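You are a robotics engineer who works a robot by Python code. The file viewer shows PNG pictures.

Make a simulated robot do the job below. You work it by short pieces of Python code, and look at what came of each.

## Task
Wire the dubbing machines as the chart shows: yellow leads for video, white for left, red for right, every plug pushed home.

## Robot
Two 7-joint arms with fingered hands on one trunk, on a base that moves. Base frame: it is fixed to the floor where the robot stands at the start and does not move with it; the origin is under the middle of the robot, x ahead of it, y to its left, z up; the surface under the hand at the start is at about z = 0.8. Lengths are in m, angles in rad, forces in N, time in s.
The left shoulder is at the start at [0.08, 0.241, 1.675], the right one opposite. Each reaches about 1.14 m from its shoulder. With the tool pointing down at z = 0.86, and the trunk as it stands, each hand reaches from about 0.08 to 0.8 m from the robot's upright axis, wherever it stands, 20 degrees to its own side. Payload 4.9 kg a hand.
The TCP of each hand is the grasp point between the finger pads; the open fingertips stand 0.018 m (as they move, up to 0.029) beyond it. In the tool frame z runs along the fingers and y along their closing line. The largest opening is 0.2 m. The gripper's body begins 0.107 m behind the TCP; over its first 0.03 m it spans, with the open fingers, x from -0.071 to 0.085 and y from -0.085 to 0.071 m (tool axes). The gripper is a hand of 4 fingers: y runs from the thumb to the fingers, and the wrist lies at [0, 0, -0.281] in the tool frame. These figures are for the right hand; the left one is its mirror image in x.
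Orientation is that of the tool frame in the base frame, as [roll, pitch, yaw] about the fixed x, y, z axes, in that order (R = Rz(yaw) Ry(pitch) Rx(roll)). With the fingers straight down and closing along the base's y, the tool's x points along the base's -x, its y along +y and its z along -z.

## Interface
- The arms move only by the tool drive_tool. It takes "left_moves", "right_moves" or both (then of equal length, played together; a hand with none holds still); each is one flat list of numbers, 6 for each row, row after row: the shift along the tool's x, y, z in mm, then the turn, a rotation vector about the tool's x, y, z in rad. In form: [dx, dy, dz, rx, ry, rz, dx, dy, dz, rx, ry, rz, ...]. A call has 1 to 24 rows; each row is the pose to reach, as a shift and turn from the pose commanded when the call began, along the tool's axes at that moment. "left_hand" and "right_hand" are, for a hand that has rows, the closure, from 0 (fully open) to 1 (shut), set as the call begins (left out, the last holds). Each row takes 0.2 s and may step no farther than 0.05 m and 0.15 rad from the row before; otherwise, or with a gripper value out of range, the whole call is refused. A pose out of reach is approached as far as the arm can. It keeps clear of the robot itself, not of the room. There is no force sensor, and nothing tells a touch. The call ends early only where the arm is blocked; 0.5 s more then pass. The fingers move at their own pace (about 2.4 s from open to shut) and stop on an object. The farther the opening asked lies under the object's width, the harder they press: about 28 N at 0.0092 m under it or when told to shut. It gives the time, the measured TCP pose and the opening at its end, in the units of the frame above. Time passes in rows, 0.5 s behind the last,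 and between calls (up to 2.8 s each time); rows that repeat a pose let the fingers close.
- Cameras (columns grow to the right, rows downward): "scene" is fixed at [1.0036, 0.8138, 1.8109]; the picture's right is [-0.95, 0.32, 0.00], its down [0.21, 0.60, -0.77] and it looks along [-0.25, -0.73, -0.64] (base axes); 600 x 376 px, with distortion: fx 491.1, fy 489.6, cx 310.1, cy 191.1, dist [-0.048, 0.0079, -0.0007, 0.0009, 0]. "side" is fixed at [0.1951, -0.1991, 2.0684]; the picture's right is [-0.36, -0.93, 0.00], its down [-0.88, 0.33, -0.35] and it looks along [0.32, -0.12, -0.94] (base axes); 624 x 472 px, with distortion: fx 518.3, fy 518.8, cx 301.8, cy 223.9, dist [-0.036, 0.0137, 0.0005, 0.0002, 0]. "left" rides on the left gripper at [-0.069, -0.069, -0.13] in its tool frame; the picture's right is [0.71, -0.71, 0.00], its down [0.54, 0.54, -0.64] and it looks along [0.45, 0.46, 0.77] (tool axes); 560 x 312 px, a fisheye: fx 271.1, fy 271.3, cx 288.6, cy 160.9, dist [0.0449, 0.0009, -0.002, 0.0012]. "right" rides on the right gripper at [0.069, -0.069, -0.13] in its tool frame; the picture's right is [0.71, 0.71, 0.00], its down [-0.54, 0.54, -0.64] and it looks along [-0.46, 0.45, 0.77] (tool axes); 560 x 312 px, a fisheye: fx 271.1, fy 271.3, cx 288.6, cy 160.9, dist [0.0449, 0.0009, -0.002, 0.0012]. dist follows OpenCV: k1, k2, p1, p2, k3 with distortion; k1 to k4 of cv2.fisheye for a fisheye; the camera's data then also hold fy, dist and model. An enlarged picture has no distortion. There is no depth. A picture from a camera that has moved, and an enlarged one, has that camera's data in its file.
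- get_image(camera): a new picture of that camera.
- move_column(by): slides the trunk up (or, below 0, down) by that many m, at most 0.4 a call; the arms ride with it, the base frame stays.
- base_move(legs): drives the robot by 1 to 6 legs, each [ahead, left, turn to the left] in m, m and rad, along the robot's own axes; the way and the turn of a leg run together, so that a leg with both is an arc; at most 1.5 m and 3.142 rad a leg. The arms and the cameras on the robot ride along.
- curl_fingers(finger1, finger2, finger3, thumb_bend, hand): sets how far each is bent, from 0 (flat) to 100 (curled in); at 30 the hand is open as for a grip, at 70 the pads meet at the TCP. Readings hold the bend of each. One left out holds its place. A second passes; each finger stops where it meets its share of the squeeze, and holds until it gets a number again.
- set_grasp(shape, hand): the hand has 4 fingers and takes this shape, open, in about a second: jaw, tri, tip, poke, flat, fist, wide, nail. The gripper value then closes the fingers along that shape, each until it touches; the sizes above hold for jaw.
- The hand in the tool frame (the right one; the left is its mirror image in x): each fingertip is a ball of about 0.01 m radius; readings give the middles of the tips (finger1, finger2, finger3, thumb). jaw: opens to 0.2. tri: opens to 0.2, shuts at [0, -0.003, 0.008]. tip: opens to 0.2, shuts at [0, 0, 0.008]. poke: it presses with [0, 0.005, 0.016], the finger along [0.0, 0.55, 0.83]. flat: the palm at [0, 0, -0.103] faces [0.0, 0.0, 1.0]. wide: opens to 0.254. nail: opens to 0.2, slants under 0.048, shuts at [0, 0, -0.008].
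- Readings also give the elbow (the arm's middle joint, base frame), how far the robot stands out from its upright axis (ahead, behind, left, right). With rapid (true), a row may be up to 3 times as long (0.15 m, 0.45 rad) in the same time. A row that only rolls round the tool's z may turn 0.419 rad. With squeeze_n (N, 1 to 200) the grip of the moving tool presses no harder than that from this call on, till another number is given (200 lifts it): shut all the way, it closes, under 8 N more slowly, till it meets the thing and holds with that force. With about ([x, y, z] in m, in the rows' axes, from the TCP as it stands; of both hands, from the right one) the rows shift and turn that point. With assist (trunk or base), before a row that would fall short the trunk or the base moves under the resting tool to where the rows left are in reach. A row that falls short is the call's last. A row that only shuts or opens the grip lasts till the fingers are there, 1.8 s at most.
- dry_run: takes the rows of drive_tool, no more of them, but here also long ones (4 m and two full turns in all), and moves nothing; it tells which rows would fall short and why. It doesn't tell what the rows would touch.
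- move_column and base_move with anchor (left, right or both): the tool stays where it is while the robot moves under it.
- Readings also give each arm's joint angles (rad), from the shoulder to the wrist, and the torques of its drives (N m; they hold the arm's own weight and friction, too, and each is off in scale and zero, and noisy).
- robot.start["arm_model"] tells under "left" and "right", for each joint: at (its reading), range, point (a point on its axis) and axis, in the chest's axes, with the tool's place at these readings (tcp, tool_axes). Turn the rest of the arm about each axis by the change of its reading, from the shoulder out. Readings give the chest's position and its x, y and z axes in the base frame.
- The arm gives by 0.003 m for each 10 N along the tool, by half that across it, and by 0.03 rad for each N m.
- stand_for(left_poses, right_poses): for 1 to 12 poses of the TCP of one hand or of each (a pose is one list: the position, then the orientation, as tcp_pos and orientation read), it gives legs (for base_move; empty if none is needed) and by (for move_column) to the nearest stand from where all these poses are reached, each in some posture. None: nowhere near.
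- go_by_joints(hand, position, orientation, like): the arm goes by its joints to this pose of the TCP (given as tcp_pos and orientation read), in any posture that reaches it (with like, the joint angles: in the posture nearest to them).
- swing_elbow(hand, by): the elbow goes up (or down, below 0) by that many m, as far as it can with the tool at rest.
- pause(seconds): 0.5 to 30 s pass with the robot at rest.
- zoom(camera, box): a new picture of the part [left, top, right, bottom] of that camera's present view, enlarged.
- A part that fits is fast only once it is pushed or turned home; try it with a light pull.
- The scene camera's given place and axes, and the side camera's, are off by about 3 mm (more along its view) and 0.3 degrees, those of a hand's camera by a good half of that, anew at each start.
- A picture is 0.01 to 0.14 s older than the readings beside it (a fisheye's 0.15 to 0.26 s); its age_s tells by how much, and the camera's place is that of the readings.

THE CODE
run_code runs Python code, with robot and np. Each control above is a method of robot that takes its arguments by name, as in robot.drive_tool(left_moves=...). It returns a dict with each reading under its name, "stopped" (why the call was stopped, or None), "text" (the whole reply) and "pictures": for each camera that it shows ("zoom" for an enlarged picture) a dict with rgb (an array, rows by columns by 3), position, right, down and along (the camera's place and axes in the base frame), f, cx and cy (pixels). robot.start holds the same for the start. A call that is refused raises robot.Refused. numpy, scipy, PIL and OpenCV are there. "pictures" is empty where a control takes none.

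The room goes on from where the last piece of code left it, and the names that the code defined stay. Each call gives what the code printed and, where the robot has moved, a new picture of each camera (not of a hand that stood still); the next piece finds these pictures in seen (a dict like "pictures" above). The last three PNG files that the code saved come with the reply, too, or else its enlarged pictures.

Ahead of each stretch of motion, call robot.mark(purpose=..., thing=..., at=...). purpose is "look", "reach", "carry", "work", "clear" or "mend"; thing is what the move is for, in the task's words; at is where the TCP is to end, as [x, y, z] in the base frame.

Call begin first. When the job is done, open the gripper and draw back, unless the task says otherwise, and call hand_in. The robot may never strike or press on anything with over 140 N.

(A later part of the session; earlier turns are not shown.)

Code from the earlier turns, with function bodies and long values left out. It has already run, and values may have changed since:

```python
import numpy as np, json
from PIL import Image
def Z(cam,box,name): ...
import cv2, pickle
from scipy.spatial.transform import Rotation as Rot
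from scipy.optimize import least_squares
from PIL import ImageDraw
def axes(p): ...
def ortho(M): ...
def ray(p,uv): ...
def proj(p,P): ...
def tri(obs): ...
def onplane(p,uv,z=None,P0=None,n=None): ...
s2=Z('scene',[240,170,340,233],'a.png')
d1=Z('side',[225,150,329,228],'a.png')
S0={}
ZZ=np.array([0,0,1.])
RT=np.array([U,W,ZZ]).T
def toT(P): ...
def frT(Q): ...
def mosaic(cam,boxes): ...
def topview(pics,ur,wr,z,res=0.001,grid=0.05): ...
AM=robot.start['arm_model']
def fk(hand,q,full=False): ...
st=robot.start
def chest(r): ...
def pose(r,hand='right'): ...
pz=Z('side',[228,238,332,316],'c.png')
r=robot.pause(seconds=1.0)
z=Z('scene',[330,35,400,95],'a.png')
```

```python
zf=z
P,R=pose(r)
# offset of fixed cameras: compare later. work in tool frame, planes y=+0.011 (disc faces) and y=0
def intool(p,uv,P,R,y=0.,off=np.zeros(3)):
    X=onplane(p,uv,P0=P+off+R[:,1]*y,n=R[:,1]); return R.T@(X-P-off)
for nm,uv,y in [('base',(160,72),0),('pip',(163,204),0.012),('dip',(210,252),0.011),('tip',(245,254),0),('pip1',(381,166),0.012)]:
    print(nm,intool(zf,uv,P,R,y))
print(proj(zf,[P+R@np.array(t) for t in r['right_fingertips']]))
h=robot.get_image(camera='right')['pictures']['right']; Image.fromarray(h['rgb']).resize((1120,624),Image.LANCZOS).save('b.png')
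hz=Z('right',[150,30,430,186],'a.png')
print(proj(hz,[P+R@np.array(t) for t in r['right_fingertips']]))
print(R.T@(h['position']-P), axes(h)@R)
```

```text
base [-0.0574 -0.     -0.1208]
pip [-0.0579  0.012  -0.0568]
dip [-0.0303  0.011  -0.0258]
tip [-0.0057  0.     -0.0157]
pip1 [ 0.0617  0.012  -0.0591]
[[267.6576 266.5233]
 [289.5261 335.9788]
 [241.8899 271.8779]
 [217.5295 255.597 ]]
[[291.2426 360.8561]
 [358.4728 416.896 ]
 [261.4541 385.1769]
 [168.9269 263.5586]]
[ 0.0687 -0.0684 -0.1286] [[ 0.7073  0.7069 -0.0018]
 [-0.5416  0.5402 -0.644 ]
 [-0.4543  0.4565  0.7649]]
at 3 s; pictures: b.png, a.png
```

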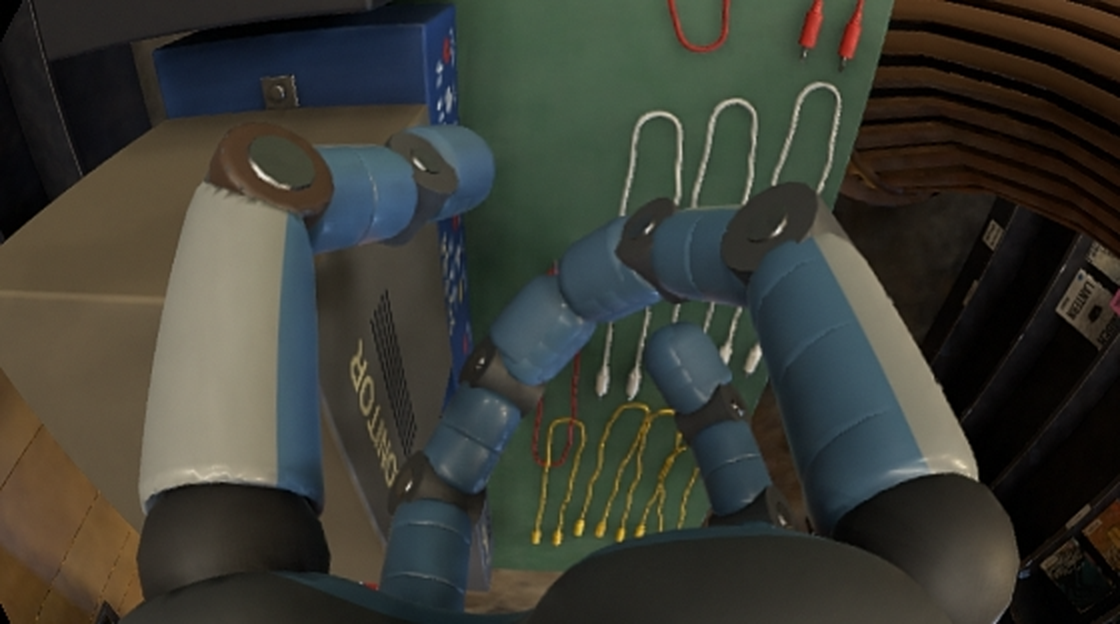

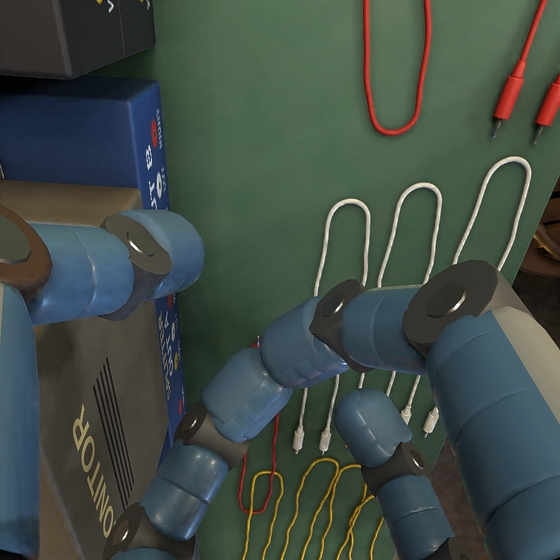

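```python
def show(r,hand='right'):
    P,R=pose(r,hand)
    print('t',r['clock'],'stopped',r['stopped'],'T',toT(P),'w',r[hand+'_width'],'bend',r[hand+'_bend'])
    print('  tips',r[hand+'_fingertips']); print('  q',r[hand+'_joint angles'],'tau',r[hand+'_joint torques'])
r=robot.curl_fingers(finger1=100,finger3=60,hand='right'); show(r)
```

```text
t 4.3 stopped None T [ 0.481  -0.0853  1.0831] w 0.0575 bend [93.0, 55.0, 60.0, 55.0]
  tips [[-0.0237, -0.0006, -0.0424], [0.0, 0.0482, 0.0083], [-0.0352, -0.0004, 0.0079], [-0.0002, -0.0469, 0.0079]]
  q [0.518, -0.056, 0.187, 2.068, 0.014, -2.012, -2.271] tau [0.22, 12.01, 0.72, 11.28, -0.04, 0.12, 0.09]
at 4 s; pictures: scene, right, side
```

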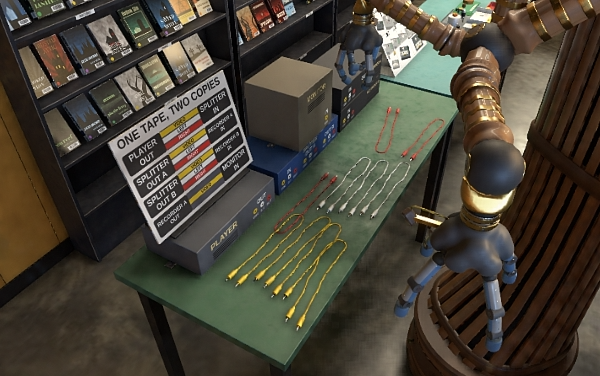

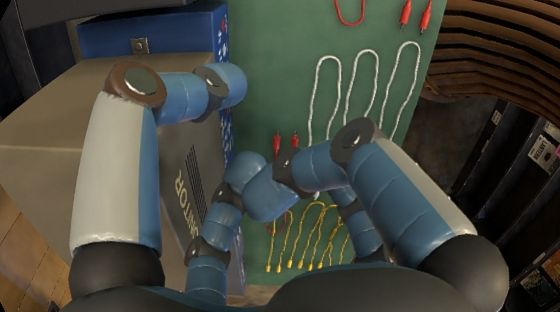

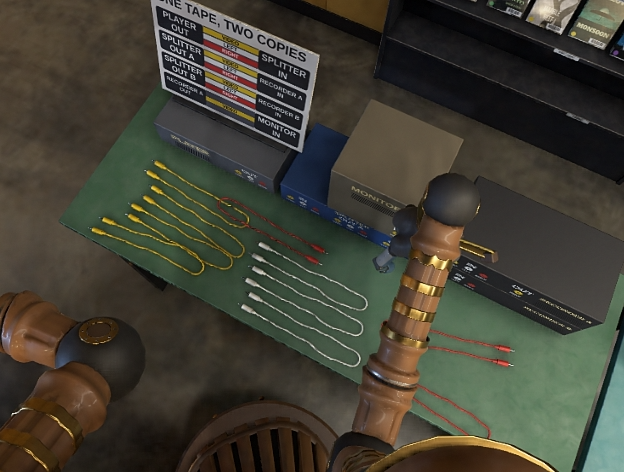

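```python
r=robot.curl_fingers(finger3=86,finger2=66,thumb_bend=66,hand='right'); show(r)
z=Z('scene',[330,35,400,95],'a.png')
```

```text
t 5.7 stopped None T [ 0.481  -0.0853  1.0831] w 0.058 bend [100.0, 65.0, 80.0, 67.0]
  tips [[-0.0256, -0.0003, -0.0563], [0.0004, 0.0209, 0.0096], [0.0067, -0.0007, -0.0143], [-0.0001, -0.0201, 0.0071]]
  q [0.518, -0.056, 0.187, 2.068, 0.014, -2.012, -2.271] tau [0.29, 12.12, 0.71, 11.4, -0.05, 0.1, 0.07]
at 6 s; pictures: scene, side, a.png
```

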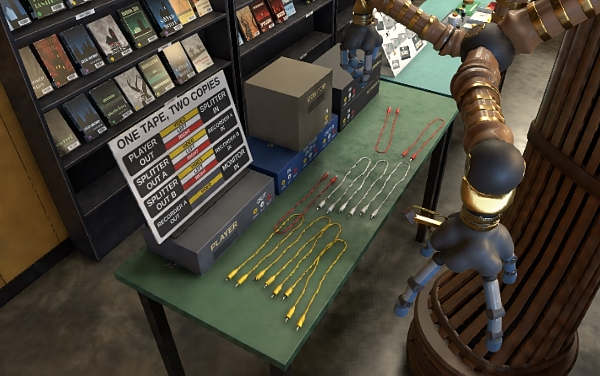

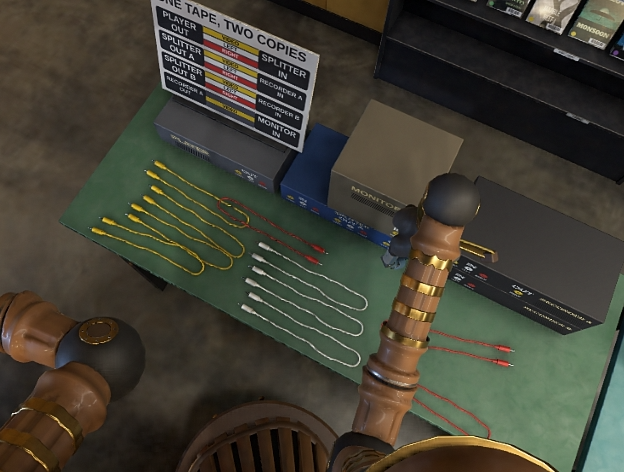

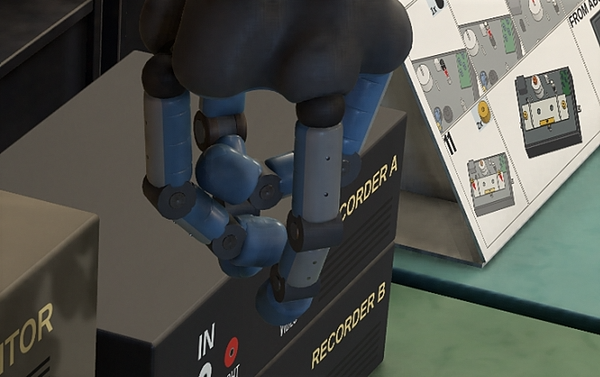

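```python
zf=z;P,R=pose(r)
for nm,uv,y in [('base',(160,72),0),('pip3',(177,201),0.012),('dip3',(228,243),0.011),('dip1',(266,192),0.011),('pip1',(350,168),0.012)]:
    print(nm,intool(zf,uv,P,R,y,off=np.array([0,0,0.0097])))
def gR(phi,th=np.radians(35),roll=0.,pitch=0.):
    # phi: direction of the pin in table frame (0=+u, 90deg=+w)
    F=RT@np.array([np.cos(phi),np.sin(phi),0]); z=F*np.sin(th)-ZZ*np.cos(th); x=F*np.cos(th)+ZZ*np.sin(th); y=np.cross(z,x)
    R=np.array([x,y,z]).T
    return Rot.from_rotvec(F*roll).as_matrix()@R
def ik(hand,q0,P,R,cp,cR,wq=0.02):
    lo,hi=np.array(AM[hand]['range']).T
    Pl=cR.T@(P-cp);Rl=cR.T@R
    def f(q):
        p,r=fk(hand,q); return np.r_[(p-Pl)*10,Rot.from_matrix(r@Rl.T).as_rotvec()*3,wq*(q-q0)]
    s=least_squares(f,np.clip(q0,lo+0.03,hi-0.03),bounds=(lo+0.02,hi-0.02))
    return s.x,np.linalg.norm(s.fun[:3])/10,np.linalg.norm(s.fun[3:6])/3
def follow(hand,q,poses,cp,cR,n=6):
    out=[]
    p,r_=fk(hand,q);P0=cR@p+cp;R0=cR@r_
    for nm,P,R in poses:
        rv=Rot.from_matrix(R@R0.T).as_rotvec()
        for s in np.linspace(0,1,n+1)[1:]:
            q,ep,er=ik(hand,q,P0+(P-P0)*s,Rot.from_rotvec(rv*s).as_matrix()@R0,cp,cR)
        el=cR@fk(hand,q,True)[2][3]+cp
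        print('%-8s'%nm,np.round(q,2),'err %.3f %.3f'%(ep,er),'elbow',np.round(toT(el),2)); P0,R0=P,R
    return q
D=np.radians
cp,cR=chest(r)
seq=[('R3',(0.535,-0.29,0.81),180),('SB_R',(0.495,-0.02,0.84),90),('R3b',(0.535,-0.256,0.81),180),('RB_R',(0.648,-0.02,0.84),90),
('W3',(0.195,-0.295,0.81),180),('SB_L',(0.459,-0.02,0.84),90),('Y4',(-0.25,-0.3,0.81),188),('RAo',(0.74,-0.02,0.93),90),('R2',(0.79,-0.11,0.81),12),('SA_R',(0.36,-0.02,0.84),90),('R1',(0.28,-0.1,0.81),0),('P_V',(0,-0.02,0.84),90),('Y1',(-0.21,-0.067,0.81),180),('SI_V',(0.155,-0.02,0.84),90)]
for dz in (0,-0.25):
    print(dz);follow('right',np.array(r['right_joint angles']),[(a,frT(b),gR(D(c))) for a,b,c in seq],cp+[0,0,dz],cR)
```

```text
base [-0.0574 -0.     -0.1111]
pip3 [-0.0504  0.012  -0.0475]
dip3 [-0.0206  0.011  -0.0195]
dip1 [-0.0012  0.011  -0.0444]
pip1 [ 0.0443  0.012  -0.0509]
0
R3       [ 0.84 -0.38  0.36  1.5   0.71 -1.44 -0.55] err 0.000 0.000 elbow [ 0.55 -0.62  1.25]
SB_R     [ 1.51 -0.3  -0.52  1.51 -0.06 -0.65  1.4 ] err 0.000 0.000 elbow [ 0.46 -0.56  1.24]
R3b      [ 1.02 -0.29  0.26  1.46  0.62 -1.49 -0.58] err 0.000 0.000 elbow [ 0.53 -0.58  1.24]
RB_R     [ 1.35 -0.21 -0.12  1.49  0.3  -0.73  1.01] err 0.000 0.000 elbow [ 0.51 -0.54  1.23]
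W3       [ 0.79 -0.35 -0.39  1.49  0.52 -0.96  0.15] err 0.000 0.000 elbow [ 0.53 -0.61  1.24]
SB_L     [ 1.68 -0.35 -0.68  1.5  -0.13 -0.63  1.41] err 0.000 0.000 elbow [ 0.43 -0.56  1.24]
Y4       [ 1.85 -0.57 -1.57  1.02 -0.01 -0.59  0.37] err 0.127 0.187 elbow [ 0.31 -0.59  1.3 ]
RAo      [ 1.83 -0.19 -0.33  1.68  0.36 -1.04  0.79] err 0.000 0.000 elbow [ 0.49 -0.51  1.23]
R2       [ 1.85 -0.14 -0.6   1.32 -0.72 -0.94  2.88] err 0.000 0.000 elbow [ 0.5  -0.49  1.23]
SA_R     [ 1.33 -0.23 -0.74  1.43 -0.43 -0.7   2.03] err 0.000 0.000 elbow [ 0.48 -0.54  1.23]
R1       [ 1.85 -0.59 -0.97  1.57 -0.8  -1.08  2.98] err 0.102 0.495 elbow [ 0.33 -0.59  1.29]
P_V      [ 1.85 -0.38 -1.57  1.23 -0.9  -0.65  2.53] err 0.109 0.190 elbow [ 0.38 -0.55  1.26]
Y1       [ 1.85 -0.41 -1.57  1.21  0.14 -0.59  0.44] err 0.209 0.307 elbow [ 0.37 -0.55  1.26]
SI_V     [ 1.85 -0.23 -1.57  1.26 -0.72 -0.75  2.47] err 0.036 0.070 elbow [ 0.43 -0.51  1.24]
-0.25
R3       [ 0.39 -0.66  0.62  2.2   0.98 -1.64  0.02] err 0.000 0.000 elbow [ 0.67 -0.7   1.05]
SB_R     [ 0.74 -0.3  -0.02  2.17 -0.08 -1.27  1.7 ] err 0.000 0.000 elbow [ 0.55 -0.58  0.99]
R3b      [ 0.37 -0.56  0.66  2.16  0.95 -1.7   0.02] err 0.000 0.000 elbow [ 0.66 -0.67  1.03]
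RB_R     [ 0.72 -0.28  0.37  2.14  0.22 -1.28  1.37] err 0.000 0.000 elbow [ 0.56 -0.58  0.99]
W3       [ 0.17 -0.42 -0.04  2.19  0.44 -1.36  0.71] err 0.000 0.000 elbow [ 0.63 -0.61  1.  ]
SB_L     [ 0.66 -0.28 -0.04  2.16 -0.15 -1.28  1.8 ] err 0.000 0.000 elbow [ 0.55 -0.58  0.98]
Y4       [-0.07  0.54 -0.55  1.14  0.47 -1.03  1.23] err 0.000 0.000 elbow [ 0.32 -0.35  1.06]
RAo      [ 0.8  -0.11  0.59  2.22  0.35 -1.57  1.16] err 0.000 0.000 elbow [ 0.56 -0.51  0.98]
R2       [ 0.85 -0.21  0.22  2.02 -0.51 -1.55  2.66] err 0.000 0.000 elbow [ 0.55 -0.54  0.98]
SA_R     [ 0.45 -0.19 -0.1   2.09 -0.3  -1.35  2.05] err 0.000 0.000 elbow [ 0.55 -0.54  0.98]
R1       [-0.8   1.15  1.99  1.68 -1.57 -1.17  2.98] err 0.030 0.191 elbow [ 0.14 -0.49  1.23]
P_V      [-0.98  0.92  1.6   1.38 -1.22 -0.88  2.08] err 0.000 0.000 elbow [ 0.19 -0.54  1.15]
Y1       [-0.5   0.88  1.16  0.82 -0.24 -1.06  0.39] err 0.000 0.000 elbow [ 0.2  -0.38  1.15]
SI_V     [-1.1   0.93  1.89  1.77 -0.9  -0.83  1.61] err 0.000 0.000 elbow [ 0.2  -0.59  1.15]
at 6 s; pictures: none, as the robot has not moved
```

```python
import time
def p6(Q,phi,th=35):
    R=gR(D(phi),D(th)); return [float(v) for v in np.r_[frT(Q),Rot.from_matrix(R).as_euler('xyz')]]
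ps=[p6(b,c) for a,b,c in seq if a in('R3','RB_R','Y4','RAo','R2','R1','P_V','Y1','W3')]
o=robot.stand_for(right_poses=ps); print(o['text'])
def chest_at(u,w,head,z):
    h=D(head); f=RT@np.array([np.cos(h),np.sin(h),0]); return frT([u,w,z]),np.array([f,np.cross(ZZ,f),ZZ]).T
def ik_all(hand,P,R,cp,cR,n=25,seed=0):
    rng=np.random.default_rng(seed); lo,hi=np.array(AM[hand]['range']).T; out=[]
    for i in range(n):
        q0=np.array([rng.uniform(-1,1.8),rng.uniform(-.5,1.2),rng.uniform(-1.5,2),1.6,rng.uniform(-1,1),-1.2,rng.uniform(0,2.8)])
        q,ep,er=ik(hand,q0,P,R,cp,cR,wq=0.003)
        if ep<1e-3 and er<3e-3 and q[5]<0: out.append(q)
    return out
for (u,hd,zc) in [(0.2,138.8,1.475),(0.1,138.8,1.475)]:
    cp_,cR_=chest_at(u,-0.726,hd,zc); print(u,hd,zc)
    for a,b,c in [seq[10],seq[7]]:
        sols=ik_all('right',frT(b),gR(D(c)),cp_,cR_,n=10)
        for q in sorted(sols,key=lambda q:q[0]): print(' ',a,np.round(q,2),np.round(toT(cR_@fk('right',q,True)[2][3]+cp_),2))
```

```text
legs: [[0.15, 0.075, 0.0]]
by: -0.3
0.2 138.8 1.475
  R1 [-0.88  0.66  1.97  1.74 -1.21 -1.35  2.98] [ 0.04 -0.5   1.11]
  R1 [-0.88  0.66  1.97  1.74 -1.21 -1.35  2.98] [ 0.04 -0.5   1.11]
  R1 [-0.87  0.68  1.98  1.74 -1.23 -1.32  2.97] [ 0.03 -0.5   1.12]
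  R1 [-0.8   0.78  2.03  1.74 -1.31 -1.21  2.93] [-0.   -0.48  1.15]
  RAo [-0.42 -1.13  1.24  1.71  1.1  -0.73  1.53] [ 0.69 -0.58  1.27]
  RAo [-0.41 -0.47  1.89  1.71  0.77 -1.32  1.04] [ 0.52 -0.52  1.08]
  RAo [-0.39 -0.5   1.85  1.71  0.79 -1.29  1.07] [ 0.53 -0.53  1.09]
  RAo [-0.34 -0.79  1.53  1.71  0.95 -1.05  1.29] [ 0.61 -0.57  1.16]
  RAo [ 0.85  0.51  1.3   1.71  0.1  -1.69  0.28] [ 0.34 -0.27  1.09]
  RAo [ 1.08  0.33  0.9   1.71  0.29 -1.64  0.5 ] [ 0.37 -0.34  1.06]
  RAo [ 1.12  0.31  0.84  1.71  0.31 -1.64  0.52] [ 0.37 -0.35  1.06]
  RAo [ 1.38  0.25  0.51  1.71  0.39 -1.6   0.61] [ 0.39 -0.38  1.05]
  RAo [ 1.44  0.25  0.44  1.71  0.41 -1.6   0.63] [ 0.4  -0.38  1.05]
  RAo [ 1.85  0.23 -0.06  1.71  0.49 -1.55  0.72] [ 0.42 -0.42  1.05]
0.1 138.8 1.475
  R1 [-1.04  0.39  2.05  1.82 -0.94 -1.5   2.93] [ 0.05 -0.51  1.05]
  R1 [-0.81  0.6   2.05  1.82 -1.1  -1.28  2.8 ] [-0.04 -0.48  1.1 ]
  R1 [-0.61  0.82  2.12  1.82 -1.25 -1.03  2.68] [-0.11 -0.43  1.16]
  RAo [-0.54 -0.66  1.99  1.45  0.95 -1.22  0.94] [ 0.49 -0.51  1.13]
  RAo [-0.52 -0.68  1.95  1.45  0.97 -1.2   0.96] [ 0.5  -0.52  1.14]
  RAo [-0.46 -1.06  1.43  1.45  1.31 -0.82  1.16] [ 0.59 -0.56  1.25]
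  RAo [-0.46 -0.84  1.7   1.45  1.12 -1.04  1.06] [ 0.54 -0.54  1.18]
  RAo [ 1.17  0.68  1.2   1.45 -0.03 -1.65  0.12] [ 0.33 -0.23  1.14]
  RAo [ 1.31  0.54  0.89  1.45  0.17 -1.63  0.29] [ 0.34 -0.28  1.11]
  RAo [ 1.36  0.51  0.79  1.45  0.22 -1.63  0.34] [ 0.35 -0.3   1.1 ]
  RAo [ 1.58  0.44  0.45  1.45  0.36 -1.59  0.46] [ 0.36 -0.34  1.09]
  RAo [ 1.58  0.44  0.44  1.45  0.37 -1.59  0.46] [ 0.36 -0.34  1.09]
  RAo [ 1.85  0.41  0.06  1.45  0.5  -1.54  0.58] [ 0.38 -0.38  1.08]
at 6 s; pictures: scene, side
```

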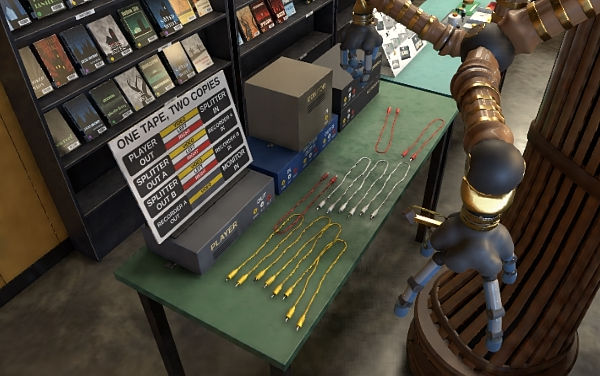

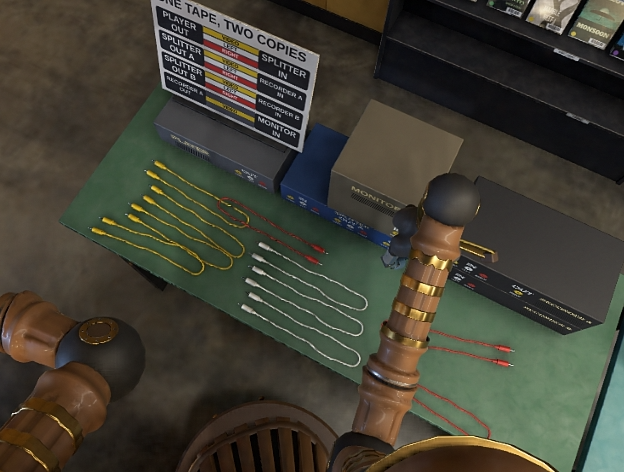

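```python
TIPZ=0.008
def v2pose(v):
    R=gR(D(v[3]),D(v[4]),D(v[5])); return frT(v[:3])-TIPZ*R[:,2],R
def pose2v(P,R,phi0):
    C=toT(P+TIPZ*R[:,2])
    f=lambda a: Rot.from_matrix(gR(D(a[0]),D(a[1]),D(a[2]))@R.T).as_rotvec()
    s=least_squares(f,[phi0,20,0]); return np.r_[C,s.x]
def smooth_path(ws,blend=0.04):
    ws=[np.array(w,float) for w in ws]
    def L(a,b): return max(np.linalg.norm((b-a)[:3]),np.linalg.norm(D((b-a)[3:]))*0.33,1e-9)
    pts=[ws[0]]
    for i in range(1,len(ws)-1):
        a,b,c=ws[i-1],ws[i],ws[i+1]
        fa=min(0.5 if i>1 else 0.75,blend/L(a,b)); fc=min(0.5 if i<len(ws)-2 else 0.75,blend/L(b,c))
        p,q=b+(a-b)*fa,b+(c-b)*fc
        pts+=[pts[-1]+(p-pts[-1])*s for s in np.linspace(0,1,31)[1:]]
        pts+=[(1-s)**2*p+2*s*(1-s)*b+s*s*q for s in np.linspace(0,1,21)[1:]]
    l=pts[-1].copy(); pts+=[l+(ws[-1]-l)*s for s in np.linspace(0,1,41)[1:]]
    return np.array(pts)
def timed(pts,vmax=0.046,wmax=0.138,acc=0.35,dec=0.25):
    Ps,Rs=zip(*[v2pose(v) for v in pts])
    ds=np.array([max(np.linalg.norm(Ps[i+1]-Ps[i])/vmax,np.linalg.norm(Rot.from_matrix(Rs[i+1]@Rs[i].T).as_rotvec())/wmax,1e-9) for i in range(len(pts)-1)])
    s=np.r_[0,np.cumsum(ds)];S=s[-1]
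    sg=np.linspace(0,S,2001);sm=(sg[1:]+sg[:-1])/2
    v=np.minimum(1,np.minimum(np.sqrt(2*acc*sm),np.sqrt(2*dec*(S-sm))))
    t=np.r_[0,np.cumsum(np.diff(sg)/v)];N=max(1,int(np.ceil(t[-1])))
    sk=np.interp(np.linspace(0,t[-1],N+1)[1:],t,sg)
    return np.array([[np.interp(x,s,pts[:,j]) for j in range(6)] for x in sk])
def rows_from(v0,vs):
    P0,R0=v2pose(v0);out=[]
    for v in vs:
        P,R=v2pose(v); out+=list(R0.T@(P-P0)*1000)+list(Rot.from_matrix(R0.T@R).as_rotvec())
    return [float(x) for x in out]
class S: pass
G=S(); G.log=[]
def note(r):
    G.r=r; G.P,G.R=pose(r); G.m=pose2v(G.P,G.R,G.c[3]); G.log.append((G.c.copy(),G.m.copy(),r['right_joint angles'],r['right_joint torques'],r['clock']))
def rep():
    r=G.r
    print('t',r['clock'],'stopped',r['stopped'],'| cmd',np.round(G.c[:3],4),np.round(G.c[3:],1),'| meas-cmd mm',np.round((G.m-G.c)[:3]*1000,1),'deg',np.round((G.m-G.c)[3:],2))
    print('  tips',r['right_fingertips'][1],r['right_fingertips'][3],'q',r['right_joint angles'],'tau',r['right_joint torques'],'elbow',np.round(toT(r['right_elbow']),2),'chest z',r['chest position'][2])
def play(vs,**kw):
    for i in range(0,len(vs),24):
        ch=vs[i:i+24]
        r=robot.drive_tool(right_moves=rows_from(G.c,ch),**kw)
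        G.c=np.array(ch[-1],float); note(r)
        if r['stopped']:
            print('STOPPED',r['text']); G.c=G.m.copy(); break
    rep(); return G.r
def plan(ws,blend=0.04,**kw): return timed(smooth_path([G.c]+list(ws),blend),**kw)
def dry(vs):
    k=max(1,int(np.ceil(len(vs)/24))); vv=list(vs[::-1][::k][::-1])
    o=robot.dry_run(right_moves=rows_from(G.c,vv)); print(len(vs),'rows:',o['text']); return o
def mark(purpose,thing,v): robot.mark(purpose=purpose,thing=thing,at=[float(x) for x in v2pose(v)[0]])
G.c=pose2v(*pose(r),319); print(G.c)
d=RT@np.array([-0.27,0,0])
mark('reach','white lead plug',G.c+np.array([-0.27,0,0,0,0,0]))
r=robot.base_move(legs=[[float(d[0]),float(d[1]),0.0]]); print(r['text'])
G.c=pose2v(*pose(r),319); note(r); rep()
```

```text
[  0.481   -0.0853   1.0751 318.8285   0.1146  -0.0913]
clock: 8.2
left_tcp_pos: [0.777, 0.5403, 1.1036]
left_orientation: [-3.141, -0.005, 3.14]
left_width: 0.1999
left_shape: jaw
left_bend: [30.0, 30.0, 30.0, 30.0]
left_fingertips: [[-0.1099, -0.0003, 0.0076], [0.0007, 0.1104, 0.0081], [0.1101, -0.0002, 0.0076], [-0.0001, -0.1099, 0.0075]]
left_joint angles: [-0.82, 0.888, 1.73, 1.859, -0.874, -1.63, 0.497]
left_joint torques: [-1.16, 20.9, -10.78, 7.1, 0.28, -0.09, 0.03]
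left_elbow: [0.5458, 0.1934, 1.3873]
right_tcp_pos: [0.5956, -0.3327, 1.0832]
right_orientation: [3.14, -0.004, 3.14]
right_width: 0.0537
right_shape: fingers
right_bend: [100.0, 66.0, 85.0, 67.0]
right_fingertips: [[-0.0254, -0.0001, -0.0583], [0.0003, 0.019, 0.0079], [0.0149, -0.0007, -0.021], [-0.0003, -0.015, 0.0031]]
right_joint angles: [0.518, -0.056, 0.187, 2.068, 0.012, -2.012, -2.271]
right_joint torques: [0.71, 11.43, 1.13, 11.64, 0.01, 0.14, 0.04]
right_elbow: [0.2942, -0.0783, 1.2247]
trunk travel left (down, up): [-0.693, 0.147]
robot x, y, heading: [0.2035, 0.1706, -0.002]
stands out: [0.695, 0.3, 0.487, 0.601]
chest position: [0.2109, 0.1753, 1.6762]
chest axes: [[1.0, -0.0017, -0.004], [0.0017, 1.0, 0.0002], [0.004, -0.0002, 1.0]]
t 8.2 stopped None | cmd [ 0.2112 -0.0834  1.0752] [318.7   0.2  -0.1] | meas-cmd mm [0. 0. 0.] deg [-0. -0. -0.]
  tips [0.0003, 0.019, 0.0079] [-0.0003, -0.015, 0.0031] q [0.518, -0.056, 0.187, 2.068, 0.012, -2.012, -2.271] tau [0.71, 11.43, 1.13, 11.64, 0.01, 0.14, 0.04] elbow [ 0.27 -0.47  1.22] chest z 1.6762
at 8 s; pictures: scene, right, left, side
```

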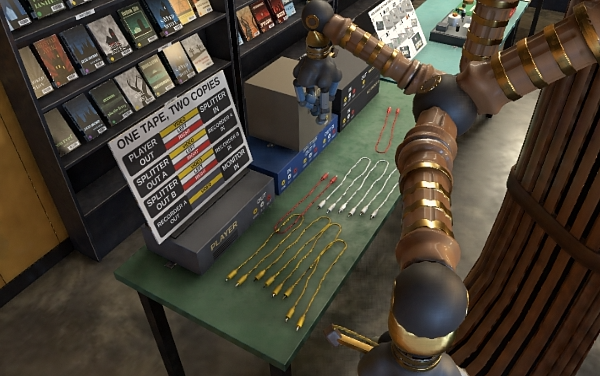

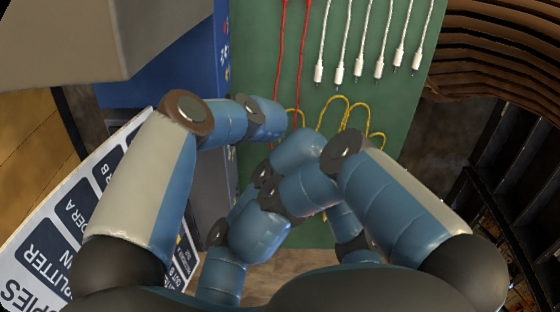

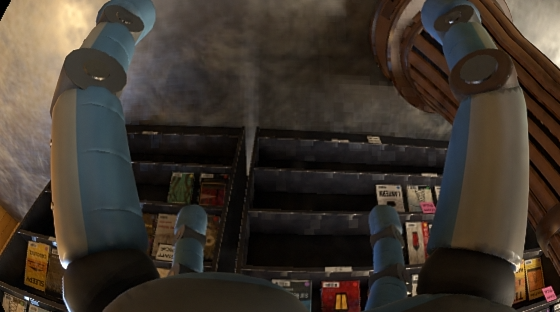

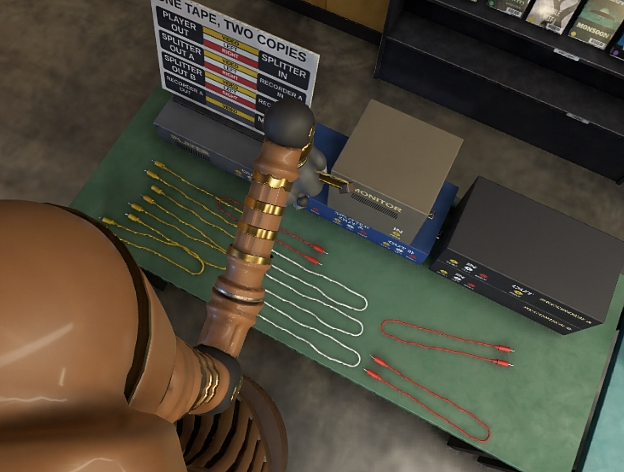

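```python
def dots(p,Ps,name,col='yellow',scale=1):
    I=Image.fromarray(p['rgb']); 
    if scale!=1: I=I.resize((I.width*scale,I.height*scale),Image.LANCZOS)
    d=ImageDraw.Draw(I)
    for u,v in proj(p,Ps):
        u=(u+.5)*scale-.5;v=(v+.5)*scale-.5; d.ellipse([u-2,v-2,u+2,v+2],outline=col)
    I.save(name)
tips=[G.P+G.R@np.array(t) for t in r['right_fingertips']]
z=Z('scene',[280,70,350,130],'a.png'); dots(z,tips,'a.png')
hz=Z('right',[170,60,400,290],'b.png'); dots(hz,tips,'b.png')
side1=mosaic('side',[[x,y,x+104,y+78] for x in (350,430,510) for y in (210,280,350)])
topview(side1,(0.35,0.9),(-0.35,0.1),0.818,res=0.0006).save('c.png')
```

```text
at 8 s; pictures: a.png, b.png, c.png
```

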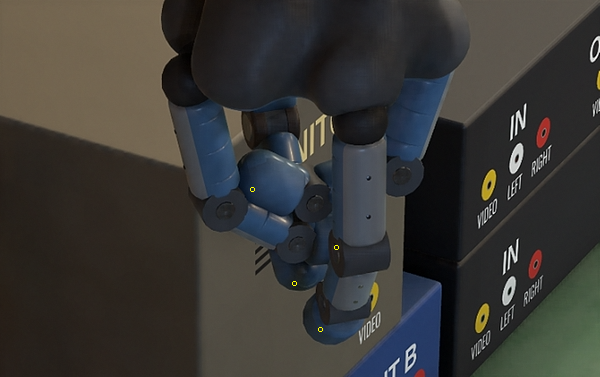

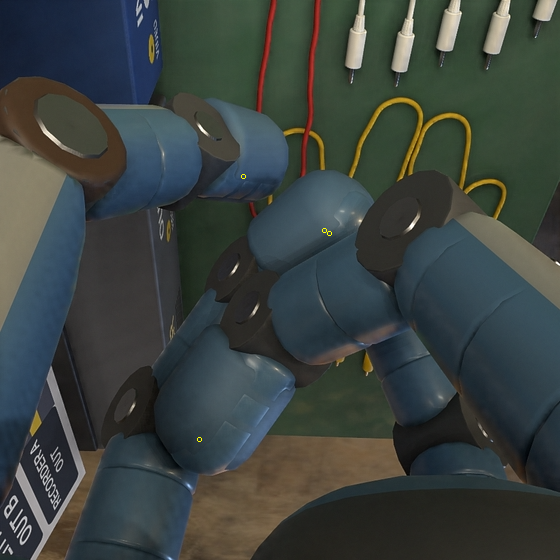

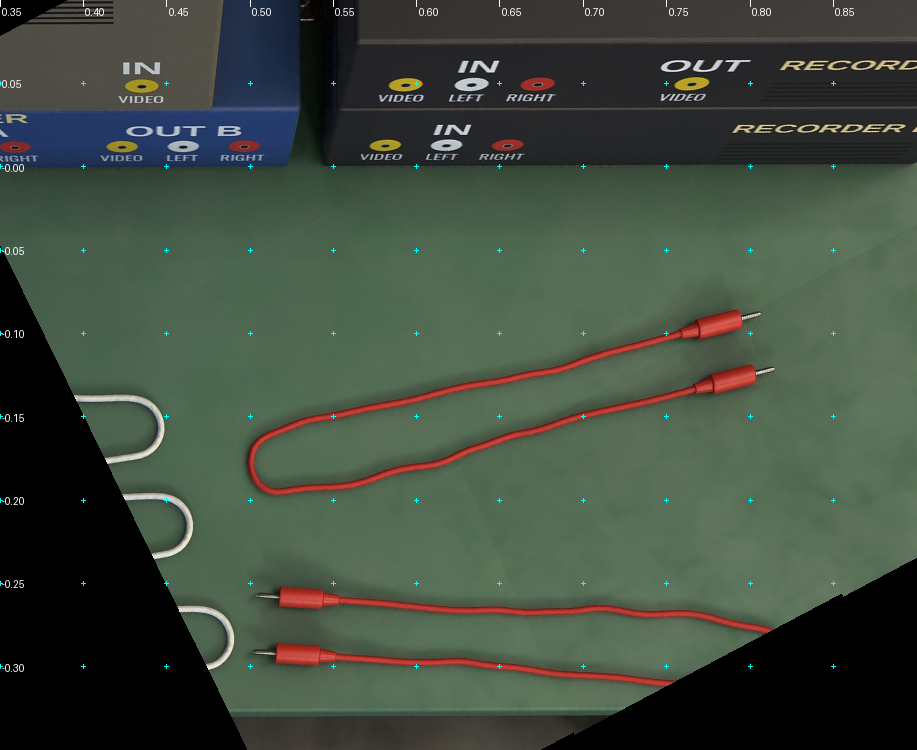

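```python
hov=np.array([0.151+0.03,-0.139,1.085,180,35,0])
vs=plan([[0.19,-0.125,1.08,250,17,0],hov],blend=0.3)
o=dry(vs)
```

```text
22 rows: every row is in reach
right fingertips at the last pose, as now bent (base frame): [[0.536, -0.31, 1.124], [0.593, -0.286, 1.085], [0.577, -0.274, 1.117], [0.569, -0.262, 1.088]]
at 8 s; pictures: scene, side
```

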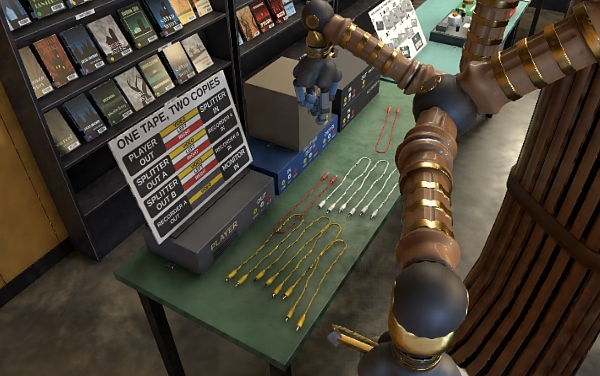

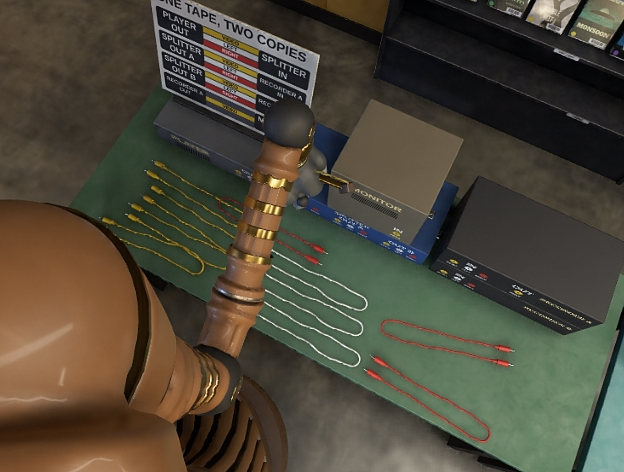

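```python
def ZZm(cam,box): return robot.zoom(camera=cam,box=[float(b) for b in box])['pictures']['zoom']
def zat(cam,X,half=None):
    base=robot.get_image(camera=cam)['pictures'][cam] if cam=='right' else robot.start['pictures'][cam]
    u,v=proj(base,X)[0]; h,w=base['rgb'].shape[:2]
    hw,hh={'scene':(50,31.3),'side':(52,39.3),'right':(40,40)}[cam] if half is None else half
    u=min(max(u,hw),w-hw);v=min(max(v,hh),h-hh)
    return ZZm(cam,[u-hw,v-hh,u+hw,v+hh])
cal1=[ZZm('right',[300,20,430,100]),ZZm('right',[200,0,300,100])]
mark('reach','white lead plug',[0.181,-0.139,0.865,180,35,0])
play(vs)
cal2=[robot.get_image(camera='right')['pictures']['right']]
cal2+=mosaic('right',[[x,y,x+120,y+120] for x in (120,220,320) for y in (0,100)])
r=robot.move_column(by=-0.215); G.c[2]-=0.215; note(r); rep()
```

```text
t 19.4 stopped None | cmd [ 0.181 -0.139  1.085] [180.  35.   0.] | meas-cmd mm [ 1.8 -0.3  0.5] deg [ 0.05  0.01 -0.07]
  tips [0.0003, 0.019, 0.0079] [-0.0003, -0.015, 0.0031] q [-0.429, -0.609, 1.014, 2.1, 1.061, -1.45, 0.452] tau [-0.21, -7.52, 7.56, 10.49, 1.08, 0.47, 0.14] elbow [ 0.51 -0.52  1.3 ] chest z 1.6766
t 22.6 stopped None | cmd [ 0.181 -0.139  0.87 ] [180.  35.   0.] | meas-cmd mm [ 2.1 -0.5  1. ] deg [ 0.05  0.01 -0.07]
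  tips [0.0003, 0.019, 0.0079] [-0.0003, -0.015, 0.0031] q [-0.44, -0.614, 1.016, 2.096, 1.065, -1.442, 0.454] tau [0.32, -7.48, 7.13, 10.52, 1.06, 0.63, 0.08] elbow [ 0.51 -0.52  1.08] chest z 1.4608
at 23 s; pictures: scene, right, left, side, 090_zoom.png, 091_zoom.png, 092_zoom.png
```

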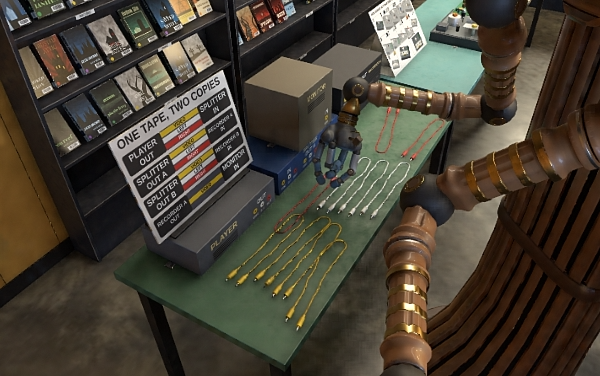

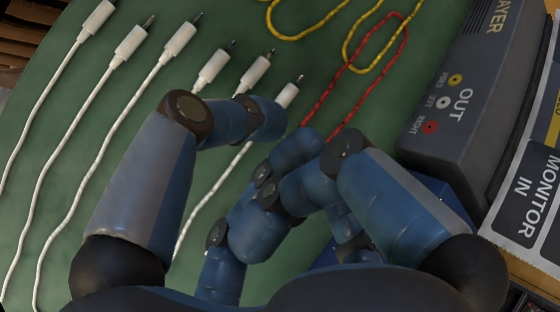

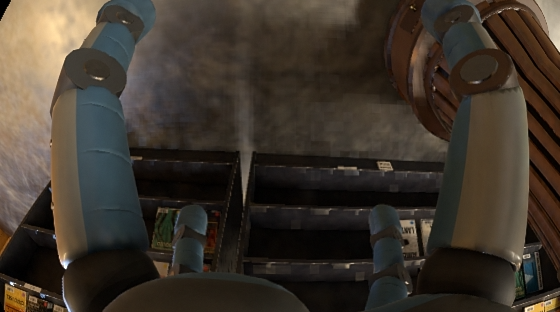

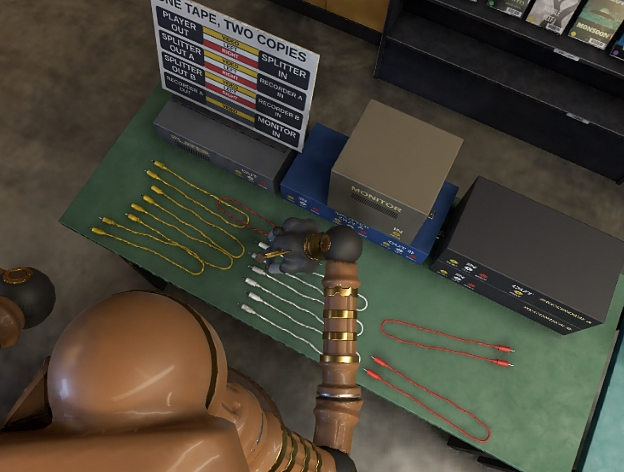

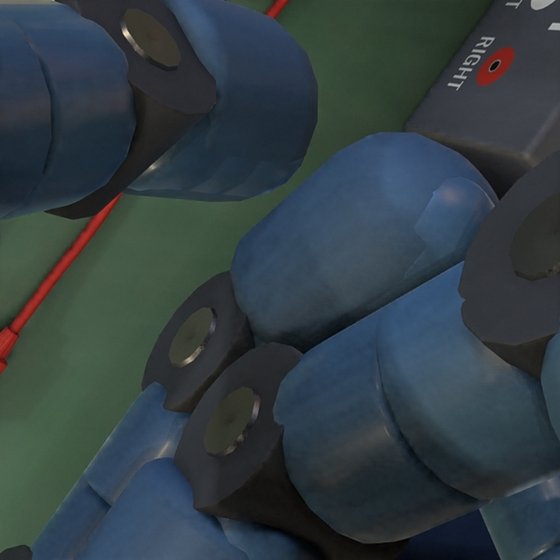

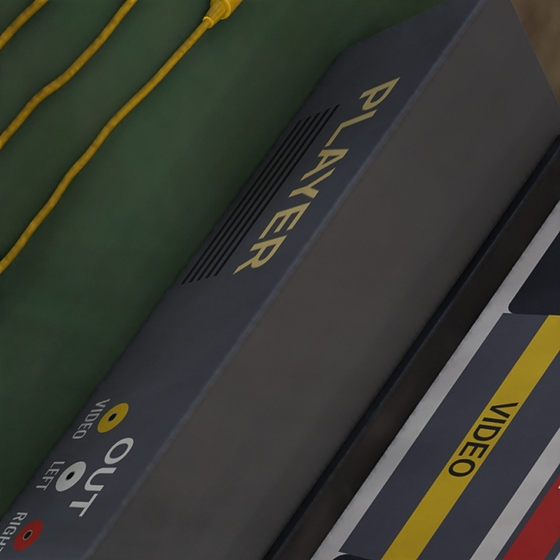

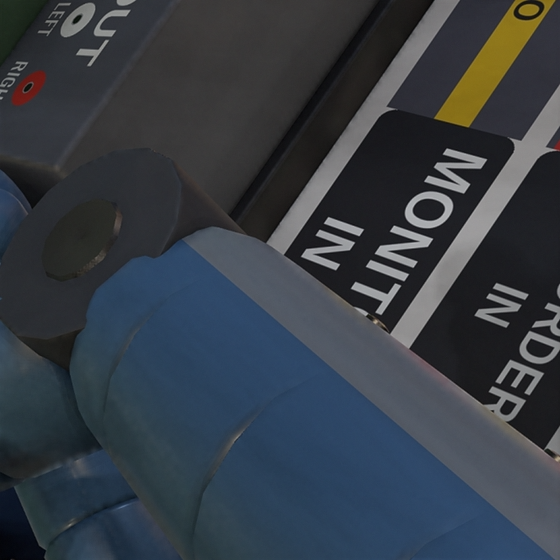

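```python
from scipy.optimize import minimize
from scipy.ndimage import map_coordinates, gaussian_filter
from scipy.spatial import ConvexHull
BL,BR,PL=0.026,0.006,0.0135
def score(rgb,col):
    a=rgb.astype(np.float32);R_,G_,B_=a[...,0],a[...,1],a[...,2]
    if col=='w': return np.clip((np.minimum(R_,G_)-0.8*np.abs(R_-G_)-0.8*np.maximum(B_-R_,0)-45)/70,0,1)
    if col=='y': return np.clip((np.minimum(R_,G_*1.3)-B_-12)/60,0,1)
    if col=='r': return np.clip((R_-G_-5)/55,0,1)
def sil(p,X,d):
    # silhouette samples (uv, outward normal) of the plug body centred at X with axis d
    o=np.array(p['position']);v=X-o;v=v-d*(v@d);dist=np.linalg.norm(v);v/=dist;s=np.cross(d,v)
    be=np.arcsin(min(BR/dist,0.9))
    pts=[];nr=[]
    for sg in (1,-1):
        n=sg*s*np.cos(be)-v*np.sin(be)
        for t in np.linspace(-BL/2+0.001,BL/2-0.001,14): pts.append(X+d*t+n*BR);nr.append(('s',n))
    for e in (1,-1):
        Cc=X+e*d*BL/2; facing=((o-Cc)@d)*e>0
        angs=np.linspace(-65,65,12) if e==1 else np.array([-70,-62,-54,54,62,70.])
        for a in D(angs):
            n=s*np.sin(a)+(v if facing else -v)*np.cos(a); pts.append(Cc+n*BR);nr.append(('e',np.cross(d,n)))
    pts=np.array(pts);T=np.array([d if k=='s' else n for k,n in nr])
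    uv=proj(p,np.vstack([pts,pts+T*1e-4,X[None]]));n=len(pts)
    t=uv[n:2*n]-uv[:n];t/=np.linalg.norm(t,axis=1)[:,None];N=np.c_[t[:,1],-t[:,0]]
    N*=np.sign(((uv[:n]-uv[-1])*N).sum(1))[:,None]
    return uv[:n],N
def pxmm(p,X): 
    a=proj(p,[X,X+np.array(p['right'])*0.001]); return np.linalg.norm(a[1]-a[0])
def sc_img(p,col,sig):
    key=('sc',col,round(sig,1))
    if key not in p: p[key]=gaussian_filter(score(p['rgb'],col),sig)
    return p[key]
def edge_score(p,X,d,col,mm):
    k=p.setdefault('k',pxmm(p,X))*mm; k=max(k,1.0); im=sc_img(p,col,k*0.6)
    uv,N=sil(p,X,d); a=uv-N*k;b=uv+N*k
    ia=map_coordinates(im,[a[:,1],a[:,0]],order=1,mode='nearest');ib=map_coordinates(im,[b[:,1],b[:,0]],order=1,mode='nearest')
    return (ia-ib).mean()
def fit_generic(pics,f,x0,steps,col,scales=(2.0,0.8,0.35),grid=None):
    x=np.array(x0,float);steps=np.array(steps,float)
    for p in pics: p.pop('k',None)
    E=lambda x,mm:-sum(edge_score(p,*f(x),col,mm) for p in pics)/len(pics)
    if grid is not None: x=min([x+g for g in grid],key=lambda y:E(y,scales[0]))
    for mm in scales:
        s=minimize(lambda y:E(x+y*steps,mm),np.zeros(len(x)),method='Nelder-Mead',options=dict(initial_simplex=np.vstack([np.zeros(len(x)),np.eye(len(x))*mm]),xatol=0.02,fatol=1e-4,maxiter=300)); x=x+s.x*steps
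    return x,-s.fun
def dirT(phi,pit=0.): return RT@np.array([np.cos(D(phi))*np.cos(D(pit)),np.sin(D(phi))*np.cos(D(pit)),np.sin(D(pit))])
def fit_lying(pics,u,w,phi,z,col,rng=0.006):
    g=[np.array([a,b,0]) for a in np.arange(-rng,rng+1e-9,0.002) for b in np.arange(-rng,rng+1e-9,0.002)]
    return fit_generic(pics,lambda x:(frT([x[0],x[1],z]),dirT(x[2])),[u,w,phi],[0.001,0.001,4],col,grid=g)
def draw_plug(I,p,X,d,col='cyan'):
    dr=ImageDraw.Draw(I);uv,N=sil(p,X,d)
    for u,v in uv: dr.point([u,v],fill=col);dr.point([u+1,v],fill=col)
    u,v=proj(p,X+d*(BL/2+PL))[0];dr.line([u-4,v,u+4,v],fill='magenta');dr.line([u,v-4,u,v+4],fill='magenta')
    return I
def fit_socket(p,Q,col,rng=0.016,dbg=False):
    # ring centre on the wall plane through Q (table frame); returns table point, pixel, quality
    res=0.0002;n=int((rng+0.012)/res);g=np.arange(-n,n+1)*res
    A,B=np.meshgrid(g,g);Pw=frT(np.stack([Q[0]+A,np.full_like(A,Q[1]),Q[2]+B],-1).reshape(-1,3))
    uv=proj(p,Pw).reshape(len(g),len(g),2).astype(np.float32)
    im=cv2.remap(score(p['rgb'],col),uv[...,0],uv[...,1],cv2.INTER_LINEAR)
    m=int(0.012/res);k=np.arange(-m,m+1)*res;rr=np.hypot(*np.meshgrid(k,k))
    K=(np.tanh((G.ringR-rr)/0.0005)*np.exp(-((rr-G.ringR)/0.0013)**2)).astype(np.float32);K/=np.abs(K).sum()/2
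    c=cv2.matchTemplate(im,K,cv2.TM_CCORR);j,i=np.unravel_index(c.argmax(),c.shape)
    def sub(a,b,c_): return 0.5*(a-c_)/(a-2*b+c_)
    di=sub(c[j,i-1],c[j,i],c[j,i+1]) if 0<i<c.shape[1]-1 else 0;dj=sub(c[j-1,i],c[j,i],c[j+1,i]) if 0<j<c.shape[0]-1 else 0
    Qn=np.array([Q[0]+g[i+m]+di*res,Q[1],Q[2]+g[j+m]+dj*res])
    return Qn,proj(p,frT(Qn))[0],float(c.max())
for G.ringR in (0.008,0.0085,0.009,0.0095,0.010): print(G.ringR,fit_socket(s2,toT(S0['P_V']),'y'),fit_socket(d1,toT(S0['P_V']),'y')[2])
low=[ZZm('right',b) for b in ([60,0,200,100],[180,10,320,120],[400,60,490,150])]
x,q=fit_lying([low[1]],0.151,-0.171,180,0.81,'w',rng=0.012);print(x,q)
I=draw_plug(Image.fromarray(low[1]['rgb']),low[1],frT([x[0],x[1],0.81]),dirT(x[2]));I.save('a.png')
x,q=fit_lying([pz],0.151,-0.171,180,0.818,'w');print(x,q)
I=draw_plug(Image.fromarray(pz['rgb']),pz,frT([x[0],x[1],0.818]),dirT(x[2]));I.save('b.png')
```

```text
0.008 (array([-0.0008,  0.    ,  0.8494]), array([ 92.4031, 243.0232]), 0.2389678657054901) 0.24577569961547852
0.0085 (array([-0.0008,  0.    ,  0.8479]), array([ 92.6223, 245.2749]), 0.426584392786026) 0.44385799765586853
0.009 (array([-0.0008,  0.    ,  0.8478]), array([ 92.6376, 245.3241]), 0.6771513223648071) 0.6562831401824951
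0.0095 (array([-0.0008,  0.    ,  0.8478]), array([ 92.6166, 245.3603]), 0.6940009593963623) 0.6470057368278503
0.01 (array([-0.0009,  0.    ,  0.8478]), array([ 92.512 , 245.5354]), 0.4974513649940491) 0.4685758948326111
[  0.1505  -0.1708 179.4867] 0.5331640243530273
[  0.152   -0.1715 179.2564] 0.6519060134887695
at 23 s; pictures: a.png, b.png
```

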